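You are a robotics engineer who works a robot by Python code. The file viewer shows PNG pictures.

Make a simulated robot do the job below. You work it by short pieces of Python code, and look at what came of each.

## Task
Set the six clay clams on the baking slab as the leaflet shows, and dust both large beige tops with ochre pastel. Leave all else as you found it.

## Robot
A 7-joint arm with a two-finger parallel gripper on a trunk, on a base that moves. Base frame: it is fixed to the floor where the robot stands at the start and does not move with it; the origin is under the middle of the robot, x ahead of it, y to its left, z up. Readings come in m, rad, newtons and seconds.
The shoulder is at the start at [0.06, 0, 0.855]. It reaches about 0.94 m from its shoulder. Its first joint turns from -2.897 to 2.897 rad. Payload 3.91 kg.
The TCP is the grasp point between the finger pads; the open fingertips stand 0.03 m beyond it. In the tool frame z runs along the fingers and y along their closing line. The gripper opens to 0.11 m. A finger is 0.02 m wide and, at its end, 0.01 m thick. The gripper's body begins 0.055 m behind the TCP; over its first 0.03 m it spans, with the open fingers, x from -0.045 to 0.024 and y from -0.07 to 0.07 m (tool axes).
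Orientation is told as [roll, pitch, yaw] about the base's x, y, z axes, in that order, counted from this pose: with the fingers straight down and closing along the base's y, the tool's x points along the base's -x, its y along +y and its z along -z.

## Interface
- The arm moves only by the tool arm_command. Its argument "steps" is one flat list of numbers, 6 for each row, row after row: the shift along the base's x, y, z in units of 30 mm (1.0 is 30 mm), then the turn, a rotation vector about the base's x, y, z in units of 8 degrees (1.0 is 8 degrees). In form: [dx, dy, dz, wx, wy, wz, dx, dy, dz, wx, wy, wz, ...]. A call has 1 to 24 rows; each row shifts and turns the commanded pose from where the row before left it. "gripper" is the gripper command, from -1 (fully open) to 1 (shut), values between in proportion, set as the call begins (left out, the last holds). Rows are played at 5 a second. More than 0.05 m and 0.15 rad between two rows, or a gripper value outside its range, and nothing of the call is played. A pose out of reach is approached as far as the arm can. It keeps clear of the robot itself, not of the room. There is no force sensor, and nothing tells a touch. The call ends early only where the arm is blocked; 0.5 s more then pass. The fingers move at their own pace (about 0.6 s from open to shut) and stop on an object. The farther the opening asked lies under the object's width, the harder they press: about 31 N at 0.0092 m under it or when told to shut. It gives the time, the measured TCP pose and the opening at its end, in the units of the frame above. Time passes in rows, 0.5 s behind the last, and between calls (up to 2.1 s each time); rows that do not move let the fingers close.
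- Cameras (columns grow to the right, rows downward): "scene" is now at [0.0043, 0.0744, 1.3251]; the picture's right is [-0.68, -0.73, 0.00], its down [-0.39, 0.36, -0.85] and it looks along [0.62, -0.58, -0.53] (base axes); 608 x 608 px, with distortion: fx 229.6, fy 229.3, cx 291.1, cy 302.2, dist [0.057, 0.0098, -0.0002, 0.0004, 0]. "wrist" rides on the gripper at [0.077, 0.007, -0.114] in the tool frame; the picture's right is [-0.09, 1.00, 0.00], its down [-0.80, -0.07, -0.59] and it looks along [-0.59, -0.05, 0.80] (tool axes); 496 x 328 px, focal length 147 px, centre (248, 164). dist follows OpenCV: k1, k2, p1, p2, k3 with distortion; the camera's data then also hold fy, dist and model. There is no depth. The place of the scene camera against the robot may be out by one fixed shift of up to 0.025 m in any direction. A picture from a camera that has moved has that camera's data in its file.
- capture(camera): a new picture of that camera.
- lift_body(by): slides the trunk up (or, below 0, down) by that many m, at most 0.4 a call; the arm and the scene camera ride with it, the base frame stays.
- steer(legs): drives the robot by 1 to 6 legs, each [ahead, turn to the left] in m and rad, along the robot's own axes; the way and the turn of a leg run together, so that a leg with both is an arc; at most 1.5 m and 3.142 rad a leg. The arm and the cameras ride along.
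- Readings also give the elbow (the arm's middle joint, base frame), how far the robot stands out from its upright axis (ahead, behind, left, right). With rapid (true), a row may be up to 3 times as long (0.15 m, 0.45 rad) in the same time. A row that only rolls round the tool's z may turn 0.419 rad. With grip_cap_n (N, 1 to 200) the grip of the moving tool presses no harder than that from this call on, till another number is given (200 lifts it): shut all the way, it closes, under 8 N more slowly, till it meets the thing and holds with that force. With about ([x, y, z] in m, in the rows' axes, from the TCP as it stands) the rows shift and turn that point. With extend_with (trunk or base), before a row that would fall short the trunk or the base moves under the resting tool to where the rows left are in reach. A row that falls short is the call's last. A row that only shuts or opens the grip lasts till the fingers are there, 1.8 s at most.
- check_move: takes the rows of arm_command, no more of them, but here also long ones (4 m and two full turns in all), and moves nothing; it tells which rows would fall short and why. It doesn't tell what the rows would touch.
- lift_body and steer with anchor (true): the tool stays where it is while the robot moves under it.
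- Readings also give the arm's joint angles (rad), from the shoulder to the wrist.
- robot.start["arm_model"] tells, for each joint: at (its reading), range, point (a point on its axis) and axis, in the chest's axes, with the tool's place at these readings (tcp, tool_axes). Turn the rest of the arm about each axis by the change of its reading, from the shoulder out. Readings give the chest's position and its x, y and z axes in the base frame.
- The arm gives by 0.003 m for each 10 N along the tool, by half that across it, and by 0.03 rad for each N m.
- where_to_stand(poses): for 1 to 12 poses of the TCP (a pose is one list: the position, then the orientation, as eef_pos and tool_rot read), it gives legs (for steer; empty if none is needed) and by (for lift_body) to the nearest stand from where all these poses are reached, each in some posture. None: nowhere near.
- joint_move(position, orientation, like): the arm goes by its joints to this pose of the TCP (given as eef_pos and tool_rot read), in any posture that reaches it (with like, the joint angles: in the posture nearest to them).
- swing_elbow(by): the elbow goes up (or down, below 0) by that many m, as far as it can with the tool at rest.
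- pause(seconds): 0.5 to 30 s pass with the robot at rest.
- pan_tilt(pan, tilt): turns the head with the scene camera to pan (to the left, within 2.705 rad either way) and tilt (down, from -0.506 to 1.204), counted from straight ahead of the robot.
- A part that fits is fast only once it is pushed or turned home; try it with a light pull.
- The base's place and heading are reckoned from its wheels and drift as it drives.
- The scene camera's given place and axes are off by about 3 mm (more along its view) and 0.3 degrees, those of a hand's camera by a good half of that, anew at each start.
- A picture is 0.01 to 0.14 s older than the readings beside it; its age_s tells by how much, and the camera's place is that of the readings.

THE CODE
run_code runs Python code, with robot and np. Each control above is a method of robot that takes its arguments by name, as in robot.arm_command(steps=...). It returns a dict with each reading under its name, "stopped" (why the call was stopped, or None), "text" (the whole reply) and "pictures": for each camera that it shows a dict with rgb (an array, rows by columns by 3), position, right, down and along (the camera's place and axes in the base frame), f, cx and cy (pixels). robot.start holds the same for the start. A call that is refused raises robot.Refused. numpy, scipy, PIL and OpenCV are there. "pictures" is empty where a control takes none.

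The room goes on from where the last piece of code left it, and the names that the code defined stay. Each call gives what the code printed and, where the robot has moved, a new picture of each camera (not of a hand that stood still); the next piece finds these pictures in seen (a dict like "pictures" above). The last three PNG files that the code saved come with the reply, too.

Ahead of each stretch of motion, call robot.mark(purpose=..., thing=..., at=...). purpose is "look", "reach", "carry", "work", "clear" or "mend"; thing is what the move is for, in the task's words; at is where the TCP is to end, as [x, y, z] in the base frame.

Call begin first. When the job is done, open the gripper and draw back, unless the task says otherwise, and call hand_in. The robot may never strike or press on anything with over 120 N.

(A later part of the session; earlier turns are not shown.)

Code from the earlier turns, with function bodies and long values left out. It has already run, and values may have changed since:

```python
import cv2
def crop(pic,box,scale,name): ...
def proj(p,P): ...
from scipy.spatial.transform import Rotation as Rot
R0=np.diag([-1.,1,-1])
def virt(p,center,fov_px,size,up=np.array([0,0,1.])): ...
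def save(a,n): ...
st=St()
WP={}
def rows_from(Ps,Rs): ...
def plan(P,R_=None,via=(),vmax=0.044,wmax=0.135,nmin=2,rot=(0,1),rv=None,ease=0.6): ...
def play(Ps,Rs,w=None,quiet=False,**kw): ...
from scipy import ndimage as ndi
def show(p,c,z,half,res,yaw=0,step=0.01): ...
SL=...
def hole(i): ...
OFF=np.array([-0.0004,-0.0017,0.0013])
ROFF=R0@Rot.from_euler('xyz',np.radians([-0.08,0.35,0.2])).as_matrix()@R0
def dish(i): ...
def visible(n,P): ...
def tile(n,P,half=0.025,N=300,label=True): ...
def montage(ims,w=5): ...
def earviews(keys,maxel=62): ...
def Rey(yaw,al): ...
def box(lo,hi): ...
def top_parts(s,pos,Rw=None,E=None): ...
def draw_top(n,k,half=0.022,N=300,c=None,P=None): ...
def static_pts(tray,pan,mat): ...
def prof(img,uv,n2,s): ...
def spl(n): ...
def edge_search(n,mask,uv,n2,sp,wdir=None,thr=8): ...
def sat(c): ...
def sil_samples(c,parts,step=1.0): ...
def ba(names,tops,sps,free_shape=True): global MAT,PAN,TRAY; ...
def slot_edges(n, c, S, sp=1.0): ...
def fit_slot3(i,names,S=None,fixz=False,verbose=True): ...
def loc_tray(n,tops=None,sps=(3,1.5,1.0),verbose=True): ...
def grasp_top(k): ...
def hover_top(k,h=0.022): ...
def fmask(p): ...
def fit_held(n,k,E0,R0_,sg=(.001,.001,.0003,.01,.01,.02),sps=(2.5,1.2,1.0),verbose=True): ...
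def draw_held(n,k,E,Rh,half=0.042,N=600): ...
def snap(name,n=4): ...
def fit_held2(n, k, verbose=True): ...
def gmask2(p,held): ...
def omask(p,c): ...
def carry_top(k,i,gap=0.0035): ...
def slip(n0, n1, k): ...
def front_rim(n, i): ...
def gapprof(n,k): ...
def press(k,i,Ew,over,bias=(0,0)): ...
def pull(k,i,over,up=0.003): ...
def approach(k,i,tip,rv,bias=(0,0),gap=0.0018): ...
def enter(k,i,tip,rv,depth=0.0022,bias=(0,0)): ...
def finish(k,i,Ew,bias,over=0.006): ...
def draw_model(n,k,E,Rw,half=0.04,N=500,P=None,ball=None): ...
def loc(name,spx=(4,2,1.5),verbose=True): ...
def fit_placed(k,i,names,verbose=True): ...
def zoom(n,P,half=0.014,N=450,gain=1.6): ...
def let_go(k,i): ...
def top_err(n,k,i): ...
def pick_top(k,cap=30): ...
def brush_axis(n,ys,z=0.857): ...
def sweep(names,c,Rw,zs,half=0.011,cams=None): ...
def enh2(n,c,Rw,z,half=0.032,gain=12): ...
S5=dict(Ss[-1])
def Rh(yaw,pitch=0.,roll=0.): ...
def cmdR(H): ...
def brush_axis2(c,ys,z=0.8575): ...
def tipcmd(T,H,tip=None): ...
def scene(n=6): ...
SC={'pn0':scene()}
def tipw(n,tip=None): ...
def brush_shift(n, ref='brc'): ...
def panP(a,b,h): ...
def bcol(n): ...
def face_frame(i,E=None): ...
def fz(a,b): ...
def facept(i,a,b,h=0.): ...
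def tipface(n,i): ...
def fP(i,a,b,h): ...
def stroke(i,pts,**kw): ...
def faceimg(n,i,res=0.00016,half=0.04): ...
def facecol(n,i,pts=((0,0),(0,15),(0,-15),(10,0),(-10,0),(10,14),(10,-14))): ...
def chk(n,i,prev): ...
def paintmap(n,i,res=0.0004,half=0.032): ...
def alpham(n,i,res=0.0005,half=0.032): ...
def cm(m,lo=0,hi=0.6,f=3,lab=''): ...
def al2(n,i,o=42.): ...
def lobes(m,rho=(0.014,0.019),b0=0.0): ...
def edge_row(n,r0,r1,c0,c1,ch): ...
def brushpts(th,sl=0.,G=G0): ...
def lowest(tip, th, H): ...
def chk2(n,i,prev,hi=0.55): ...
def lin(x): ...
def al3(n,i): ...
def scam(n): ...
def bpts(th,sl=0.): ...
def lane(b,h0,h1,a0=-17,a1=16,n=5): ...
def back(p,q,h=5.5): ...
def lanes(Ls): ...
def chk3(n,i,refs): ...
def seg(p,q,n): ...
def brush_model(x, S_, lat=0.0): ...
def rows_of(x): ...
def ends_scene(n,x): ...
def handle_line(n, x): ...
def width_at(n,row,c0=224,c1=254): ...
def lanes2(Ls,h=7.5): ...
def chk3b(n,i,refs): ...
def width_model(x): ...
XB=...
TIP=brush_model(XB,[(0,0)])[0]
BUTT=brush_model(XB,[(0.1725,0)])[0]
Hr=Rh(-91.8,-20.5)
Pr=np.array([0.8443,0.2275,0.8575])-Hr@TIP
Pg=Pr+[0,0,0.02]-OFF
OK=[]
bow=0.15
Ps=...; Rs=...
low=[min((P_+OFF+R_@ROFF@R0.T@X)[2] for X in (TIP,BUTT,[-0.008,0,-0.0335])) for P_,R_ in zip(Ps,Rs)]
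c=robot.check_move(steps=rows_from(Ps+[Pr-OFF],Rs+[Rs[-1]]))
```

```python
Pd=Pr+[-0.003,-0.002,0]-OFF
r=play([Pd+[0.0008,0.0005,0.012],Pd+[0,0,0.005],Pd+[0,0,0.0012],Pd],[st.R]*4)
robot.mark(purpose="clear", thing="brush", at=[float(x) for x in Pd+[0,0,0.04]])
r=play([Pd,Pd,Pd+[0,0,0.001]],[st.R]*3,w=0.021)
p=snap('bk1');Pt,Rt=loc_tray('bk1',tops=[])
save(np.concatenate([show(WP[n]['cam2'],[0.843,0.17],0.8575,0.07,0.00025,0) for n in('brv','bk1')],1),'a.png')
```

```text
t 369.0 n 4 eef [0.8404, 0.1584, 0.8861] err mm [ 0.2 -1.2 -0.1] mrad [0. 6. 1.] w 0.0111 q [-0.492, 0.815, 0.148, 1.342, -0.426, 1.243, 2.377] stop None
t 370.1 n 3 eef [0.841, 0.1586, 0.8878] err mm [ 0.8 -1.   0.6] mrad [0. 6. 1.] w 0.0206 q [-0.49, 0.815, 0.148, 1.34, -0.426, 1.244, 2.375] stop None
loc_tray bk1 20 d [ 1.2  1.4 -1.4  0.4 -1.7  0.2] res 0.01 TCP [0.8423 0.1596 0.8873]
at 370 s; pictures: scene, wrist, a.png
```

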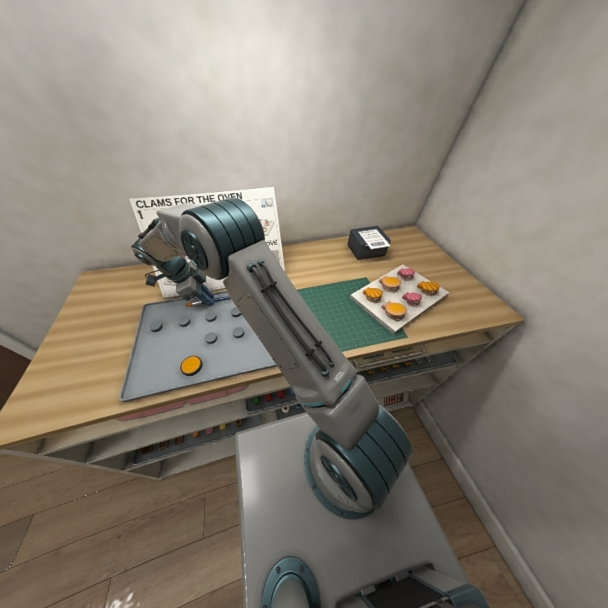

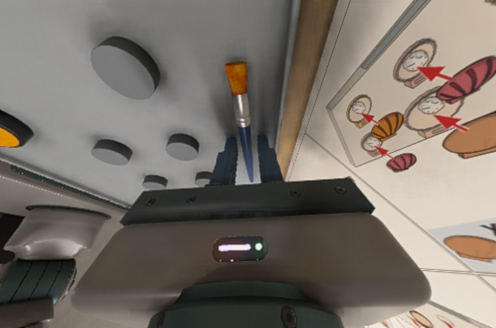

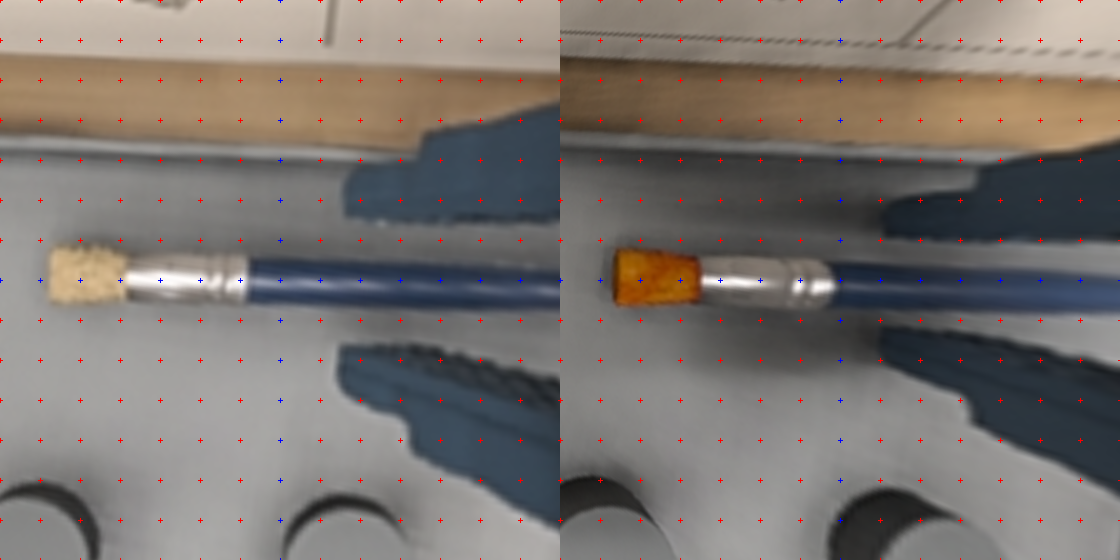

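```python
SC['bk1']=scene(12)
box_=(slice(262,334),slice(348,452))
a=SC['pn2']['rgb'][box_];b=SC['bk1']['rgb'][box_]
up=lambda x:cv2.resize(x,None,fx=7,fy=7,interpolation=cv2.INTER_CUBIC)
d=np.clip(128+2.5*(b.astype(float)-a.astype(float)),0,255).astype(np.uint8)
save(np.concatenate([np.concatenate([up(a),up(b)],1),np.concatenate([up(d),up(SC['pn3']['rgb'][box_])],1)],0),'a.png')
```

```text
at 370 s; pictures: a.png
```

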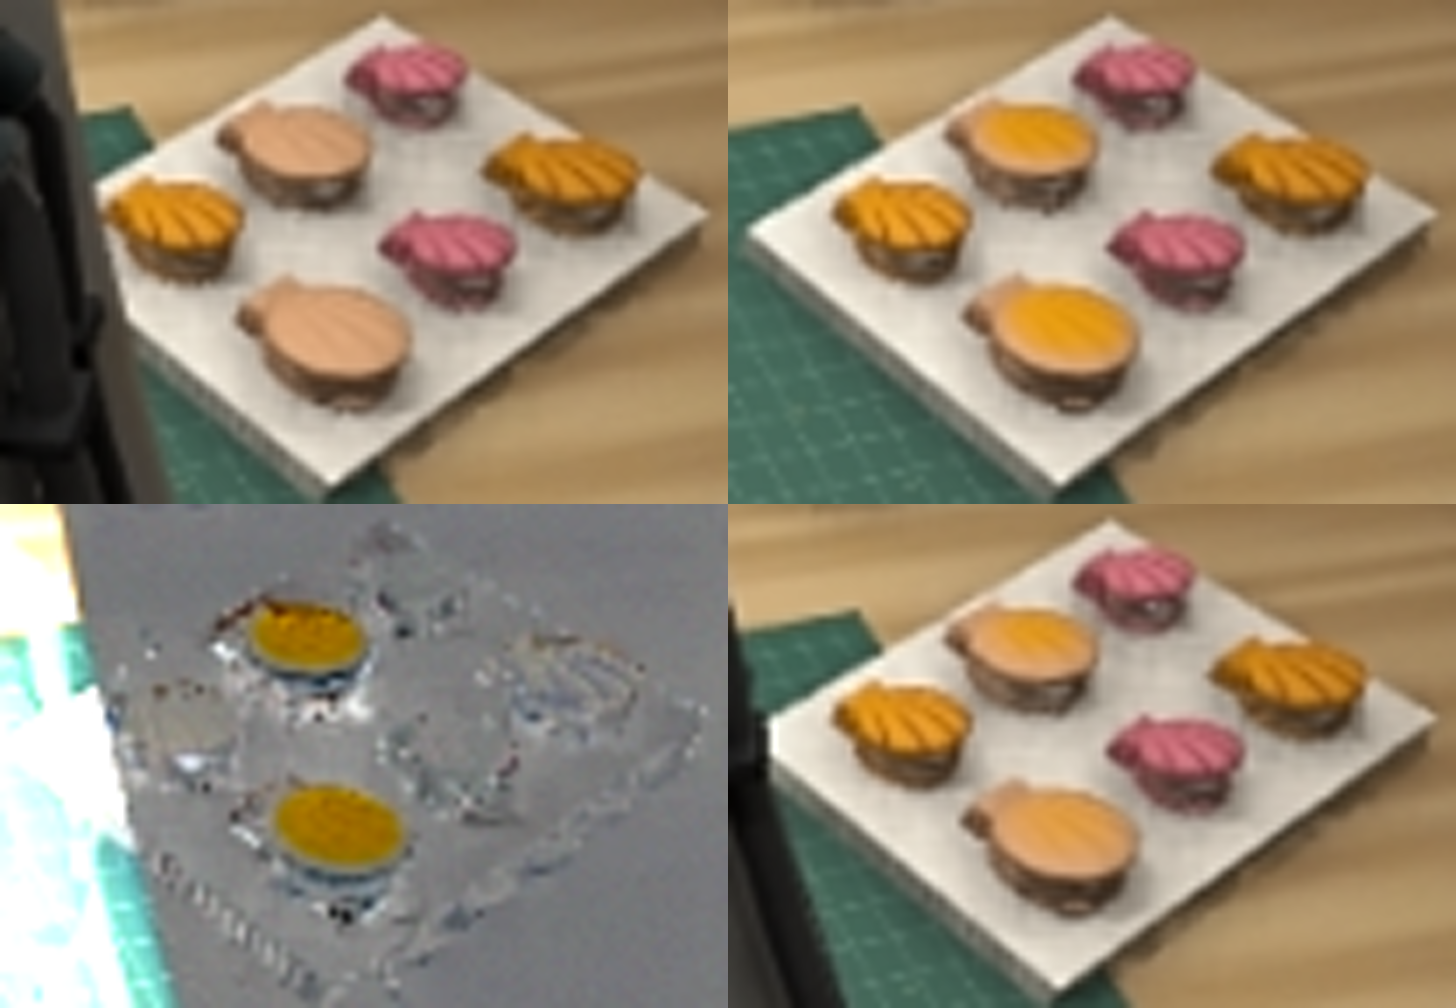

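```python
print(SL)
c=scam('bk1')
def outline(n,i,angs):
    C=np.r_[hole(i),0.878];u0=proj(c,C)[0];a=SC[n]['rgb'].astype(float);out=[]
    for t in angs:
        rr=np.arange(4,17,0.05);P=u0+rr[:,None]*[np.cos(t),np.sin(t)];I=ndi.map_coordinates(a[...,2],[P[:,1],P[:,0]],order=3);bg=np.median(I[-15:]);th=0.5*(bg+90)
        k=np.where(I<th)[0];out.append(rr[k.max()] if len(k) else np.nan)
    return np.array(out)
angs=np.radians(np.arange(0,360,20))
print(np.arange(0,360,20))
for i in(1,3):
    o0=outline('pn2',i,angs)
    for n in('pn3','pn6','bk1'): print(i,n,np.round(outline(n,i,angs)-o0,1))
for v,l in(([0.001*np.cos(.342),0.001*np.sin(.342),0],'back'),([-0.001*np.sin(.342),0.001*np.cos(.342),0],'left'),([0,0,0.001],'up')): print(l,np.round(proj(c,np.r_[hole(1),0.88]+v)-proj(c,np.r_[hole(1),0.88]),2))
ims=[]
for n in('d3v','d3w','d3e','d3h','d1v','d1w','d1x','d1e'):
    c2=WP[n]['cam2'];P=np.r_[hole(1),0.875];dd=np.linalg.norm(P-c2['position']);N=340;f=dd*N/0.09;im=virt(c2,P,f,(N,N)).copy()
    a_=(P-c2['position'])/dd;r_=np.cross(a_,[0,0,1.]);r_/=np.linalg.norm(r_);vc=dict(position=c2['position'],along=a_,right=r_,down=np.cross(a_,r_),f=f,cx=N/2,cy=N/2)
    t=np.radians(np.arange(110,290,8))
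    for uv in proj(vc,np.c_[hole(1)[0]+0.029*np.cos(t),hole(1)[1]+0.029*np.sin(t),np.full(len(t),0.872)]): cv2.circle(im,tuple(np.round(uv).astype(int)),1,(0,255,0),-1)
    cv2.putText(im,n,(2,12),0,.45,(255,255,0),1);ims.append(im)
save(np.concatenate([np.concatenate(ims[:4],1),np.concatenate(ims[4:],1)],0),'a.png')
```

```text
{'pose': array([ 0.69733698, -0.46312783,  0.34173573,  0.86328231]), 'dim': array([0.09049124, 0.13619569]), 'H': array([[ 0.0379883 ,  0.08564711,  0.015357  ],
       [ 0.03801368,  0.00015558,  0.01778494],
       [ 0.03797937, -0.08537592,  0.01302755],
       [-0.04714319,  0.08577564,  0.0180101 ],
       [-0.04714927,  0.00022824,  0.01328206],
       [-0.04714951, -0.08528045,  0.01550568]])}
[  0  20  40  60  80 100 120 140 160 180 200 220 240 260 280 300 320 340]
1 pn3 [-0.2 -0.3 -1.  -0.3 -0.4  0.1 -0.4  0.   0.  -0.1  0.1  nan  nan  nan
  1.7  0.1 -0.2  0. ]
1 pn6 [-0.2 -0.3  7.7 -0.5 -0.2 -0.1 -0.2  0.   0.   0.1  0.1  nan  nan  nan
  1.7  0.1 -0.   0. ]
1 bk1 [-0.3 -0.2  7.7 -0.4  0.2 -0.2 -0.3  0.   0.   0.1  0.2  nan  nan  nan
  1.9 -0.1  0.1  0. ]
3 pn3 [0.1 0.2 0.  0.  0.5 0.4 0.  0.  0.2 0.3 0.3 0.2 0.5 0.4 0.2 0.  0.  nan]
3 pn6 [0.1 0.  0.  0.  0.5 0.5 0.  0.  0.  0.2 0.3 0.3 0.6 0.6 0.4 0.  0.  nan]
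3 bk1 [ 0.2  0.   0.   0.   0.5  0.   0.  -8.1  0.   0.2  0.2  0.1  0.7  0.6
  0.4  0.   0.   nan]
back [[-0.24 -0.17]]
left [[-0.2   0.12]]
up [[ 0.1  -0.21]]
at 370 s; pictures: a.png
```

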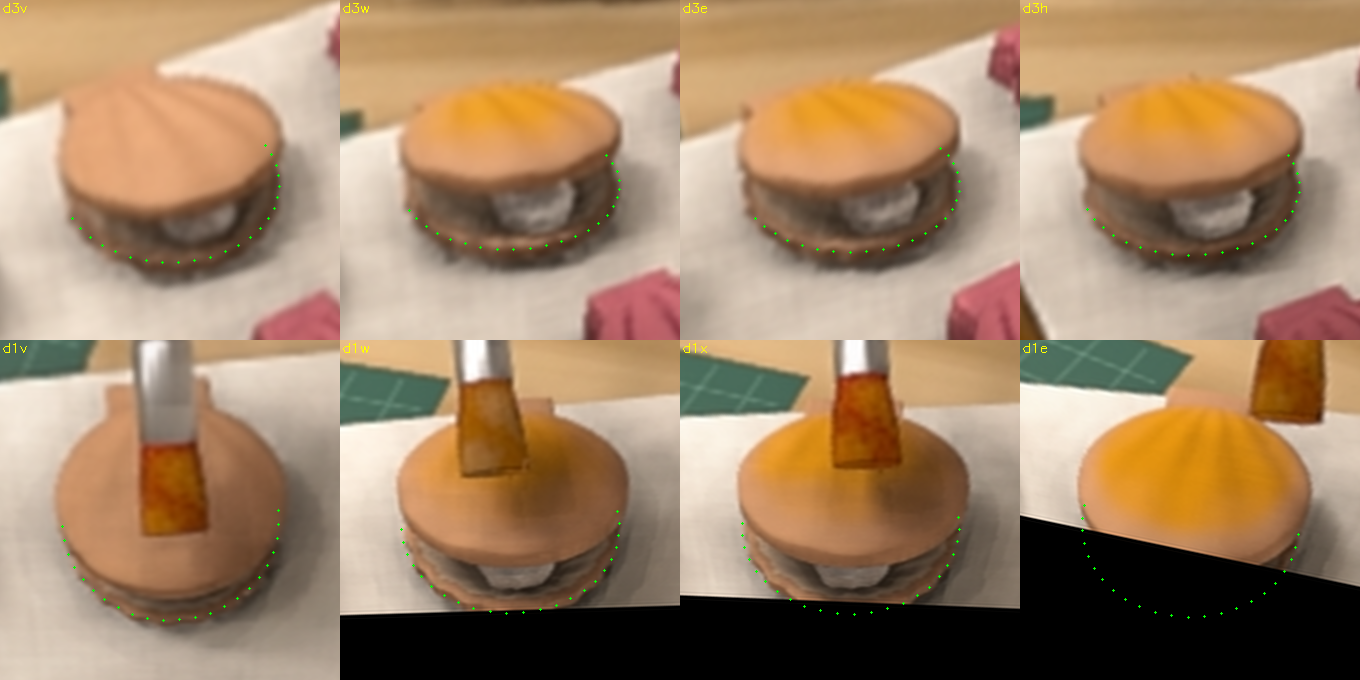

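```python
Pe=np.array([0.70,0.14,1.04]);He=Rh(-70,-5)
Ps,Rs=plan(Pe,cmdR(He),via=[st.P+[0,0.004,0.09],Pe+[0.08,0.01,-0.01]],rot=(0.2,1.0))
print(np.round(Ps,3))
c=robot.check_move(steps=rows_from(Ps,Rs));print(c['text'])
if 'every row' in c['text']:
    robot.mark(purpose="clear", thing="brush", at=[float(x) for x in Pe])
    r=play(Ps[:2],Rs[:2]);r=play(Ps[2:],Rs[2:],w=0.08,grip_cap_n=200)
    p=snap('end');SC['end']=scene(12);save(p['rgb'].repeat(2,0).repeat(2,1),'a.png')
    save(np.concatenate([cv2.resize(S_['rgb'][180:410,110:460],None,fx=3,fy=3,interpolation=cv2.INTER_CUBIC) for S_ in(S5,SC['end'])],0),'b.png')
    crop(SC['end'],(345,255,455,335),10,'c.png')
```

```text
[[0.839 0.16  0.911]
 [0.832 0.16  0.942]
 [0.814 0.157 0.977]
 [0.787 0.153 1.006]
 [0.753 0.147 1.026]
 [0.723 0.143 1.036]
 [0.7   0.14  1.04 ]]
every row is in reach
t 371.0 n 2 eef [0.8317, 0.1597, 0.9431] err mm [ 0.1 -0.2  1.2] mrad [ 3. -5. -2.] w 0.0206 q [-0.492, 0.719, 0.155, 1.347, -0.401, 1.312, 2.335] stop None
t 372.5 n 5 eef [0.6995, 0.1395, 1.0402] err mm [-0.5 -0.5  0.2] mrad [-2.  1. -2.] w 0.0802 q [-0.353, 0.225, 0.309, 1.82, -0.176, 1.138, 1.937] stop None
at 372 s; pictures: scene, wrist, a.png, b.png, c.png
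```

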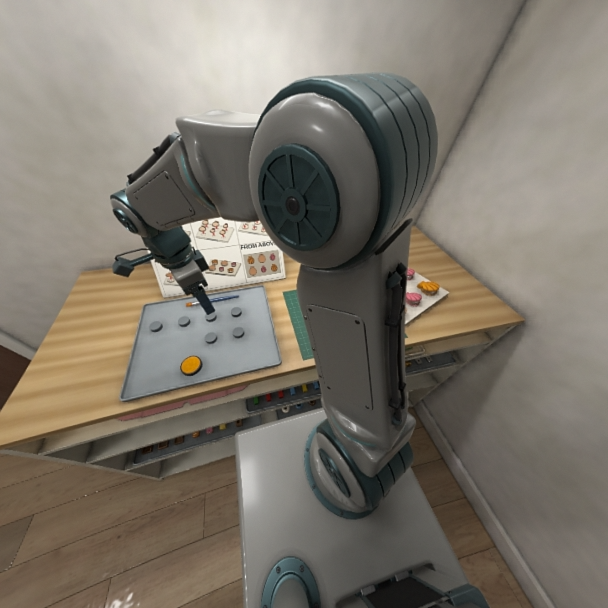

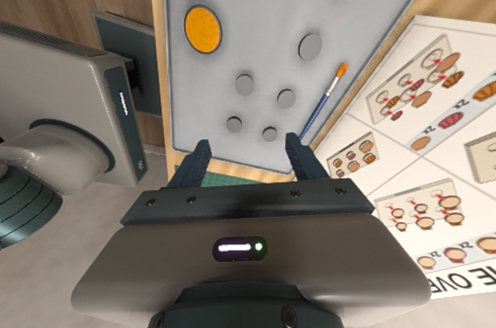

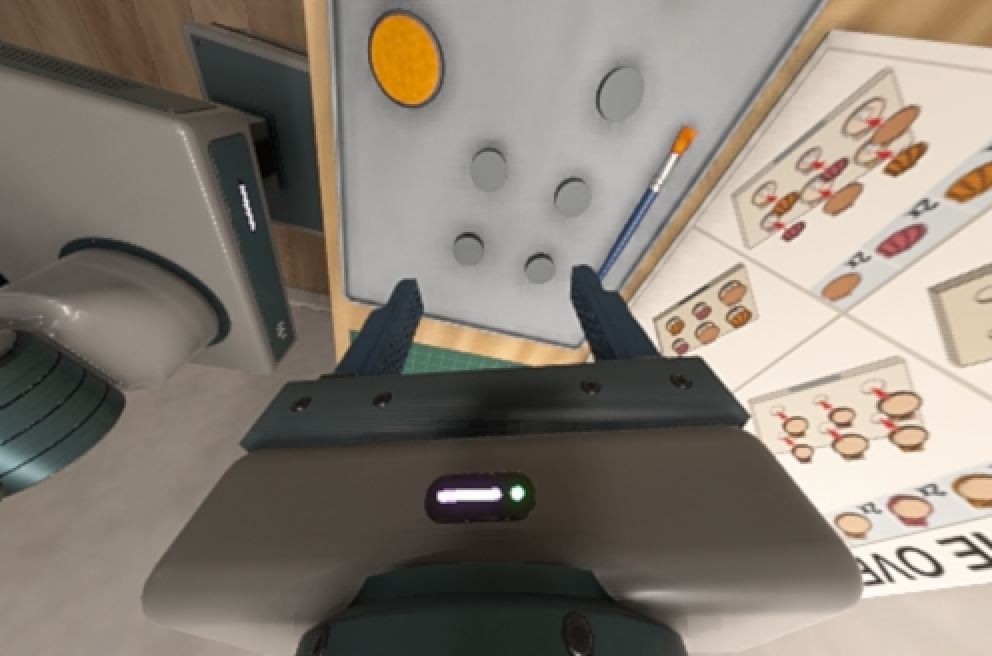

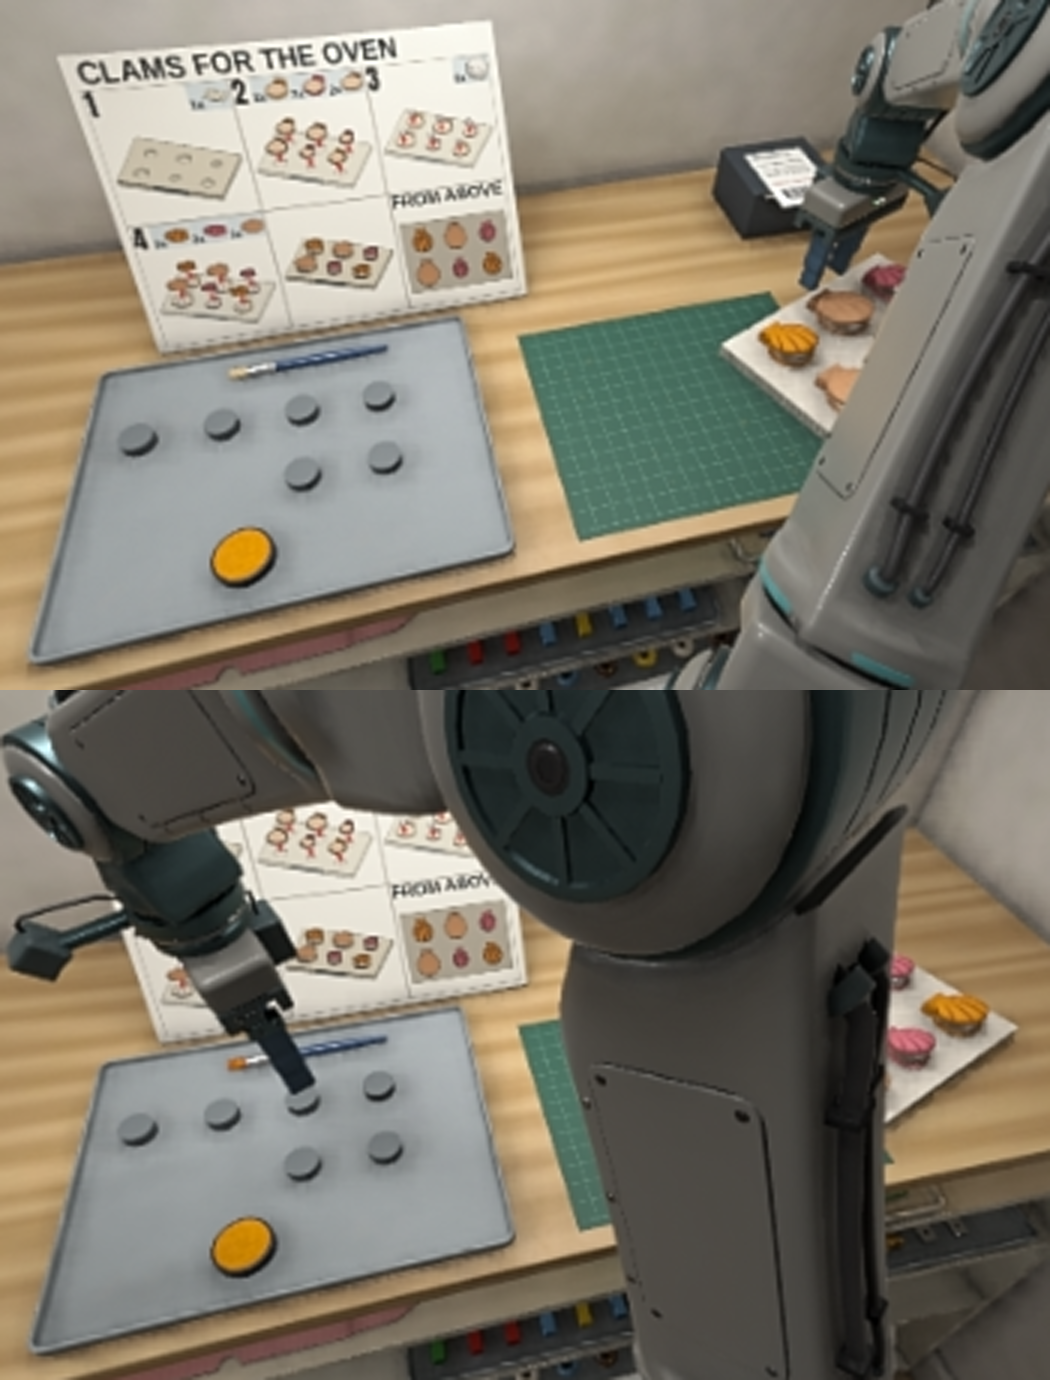

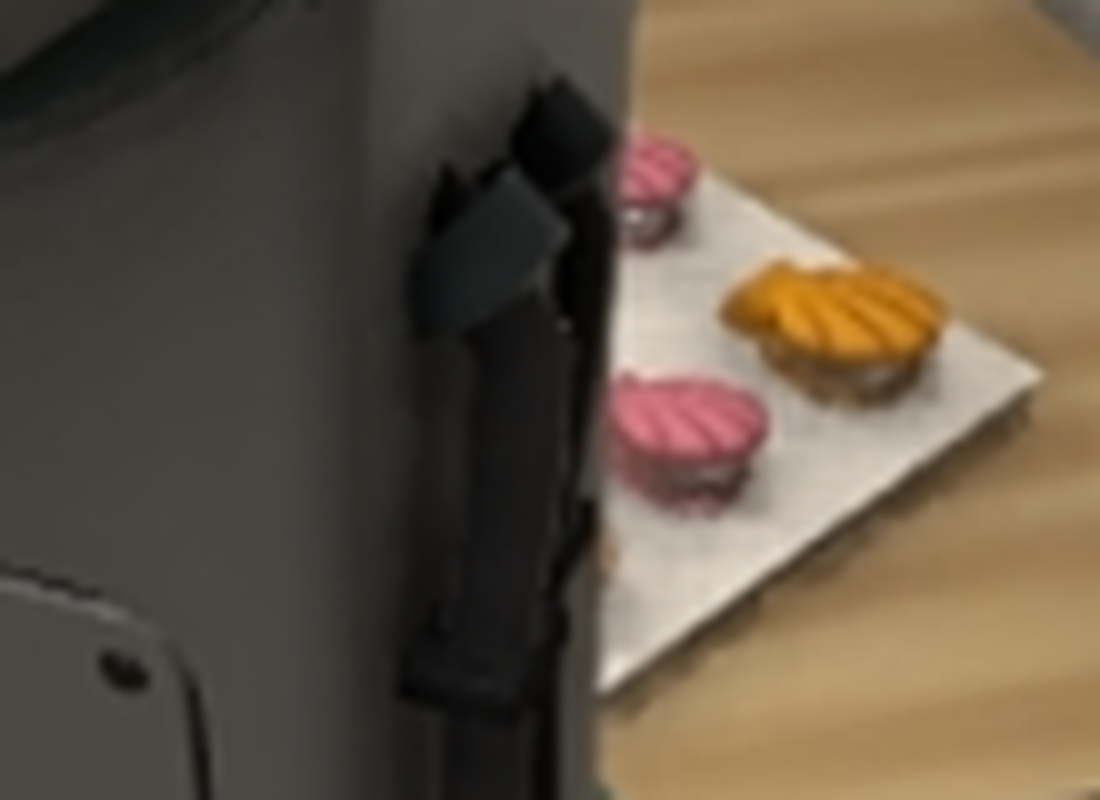

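Request:
hand_in()

```text
Handed in.
```

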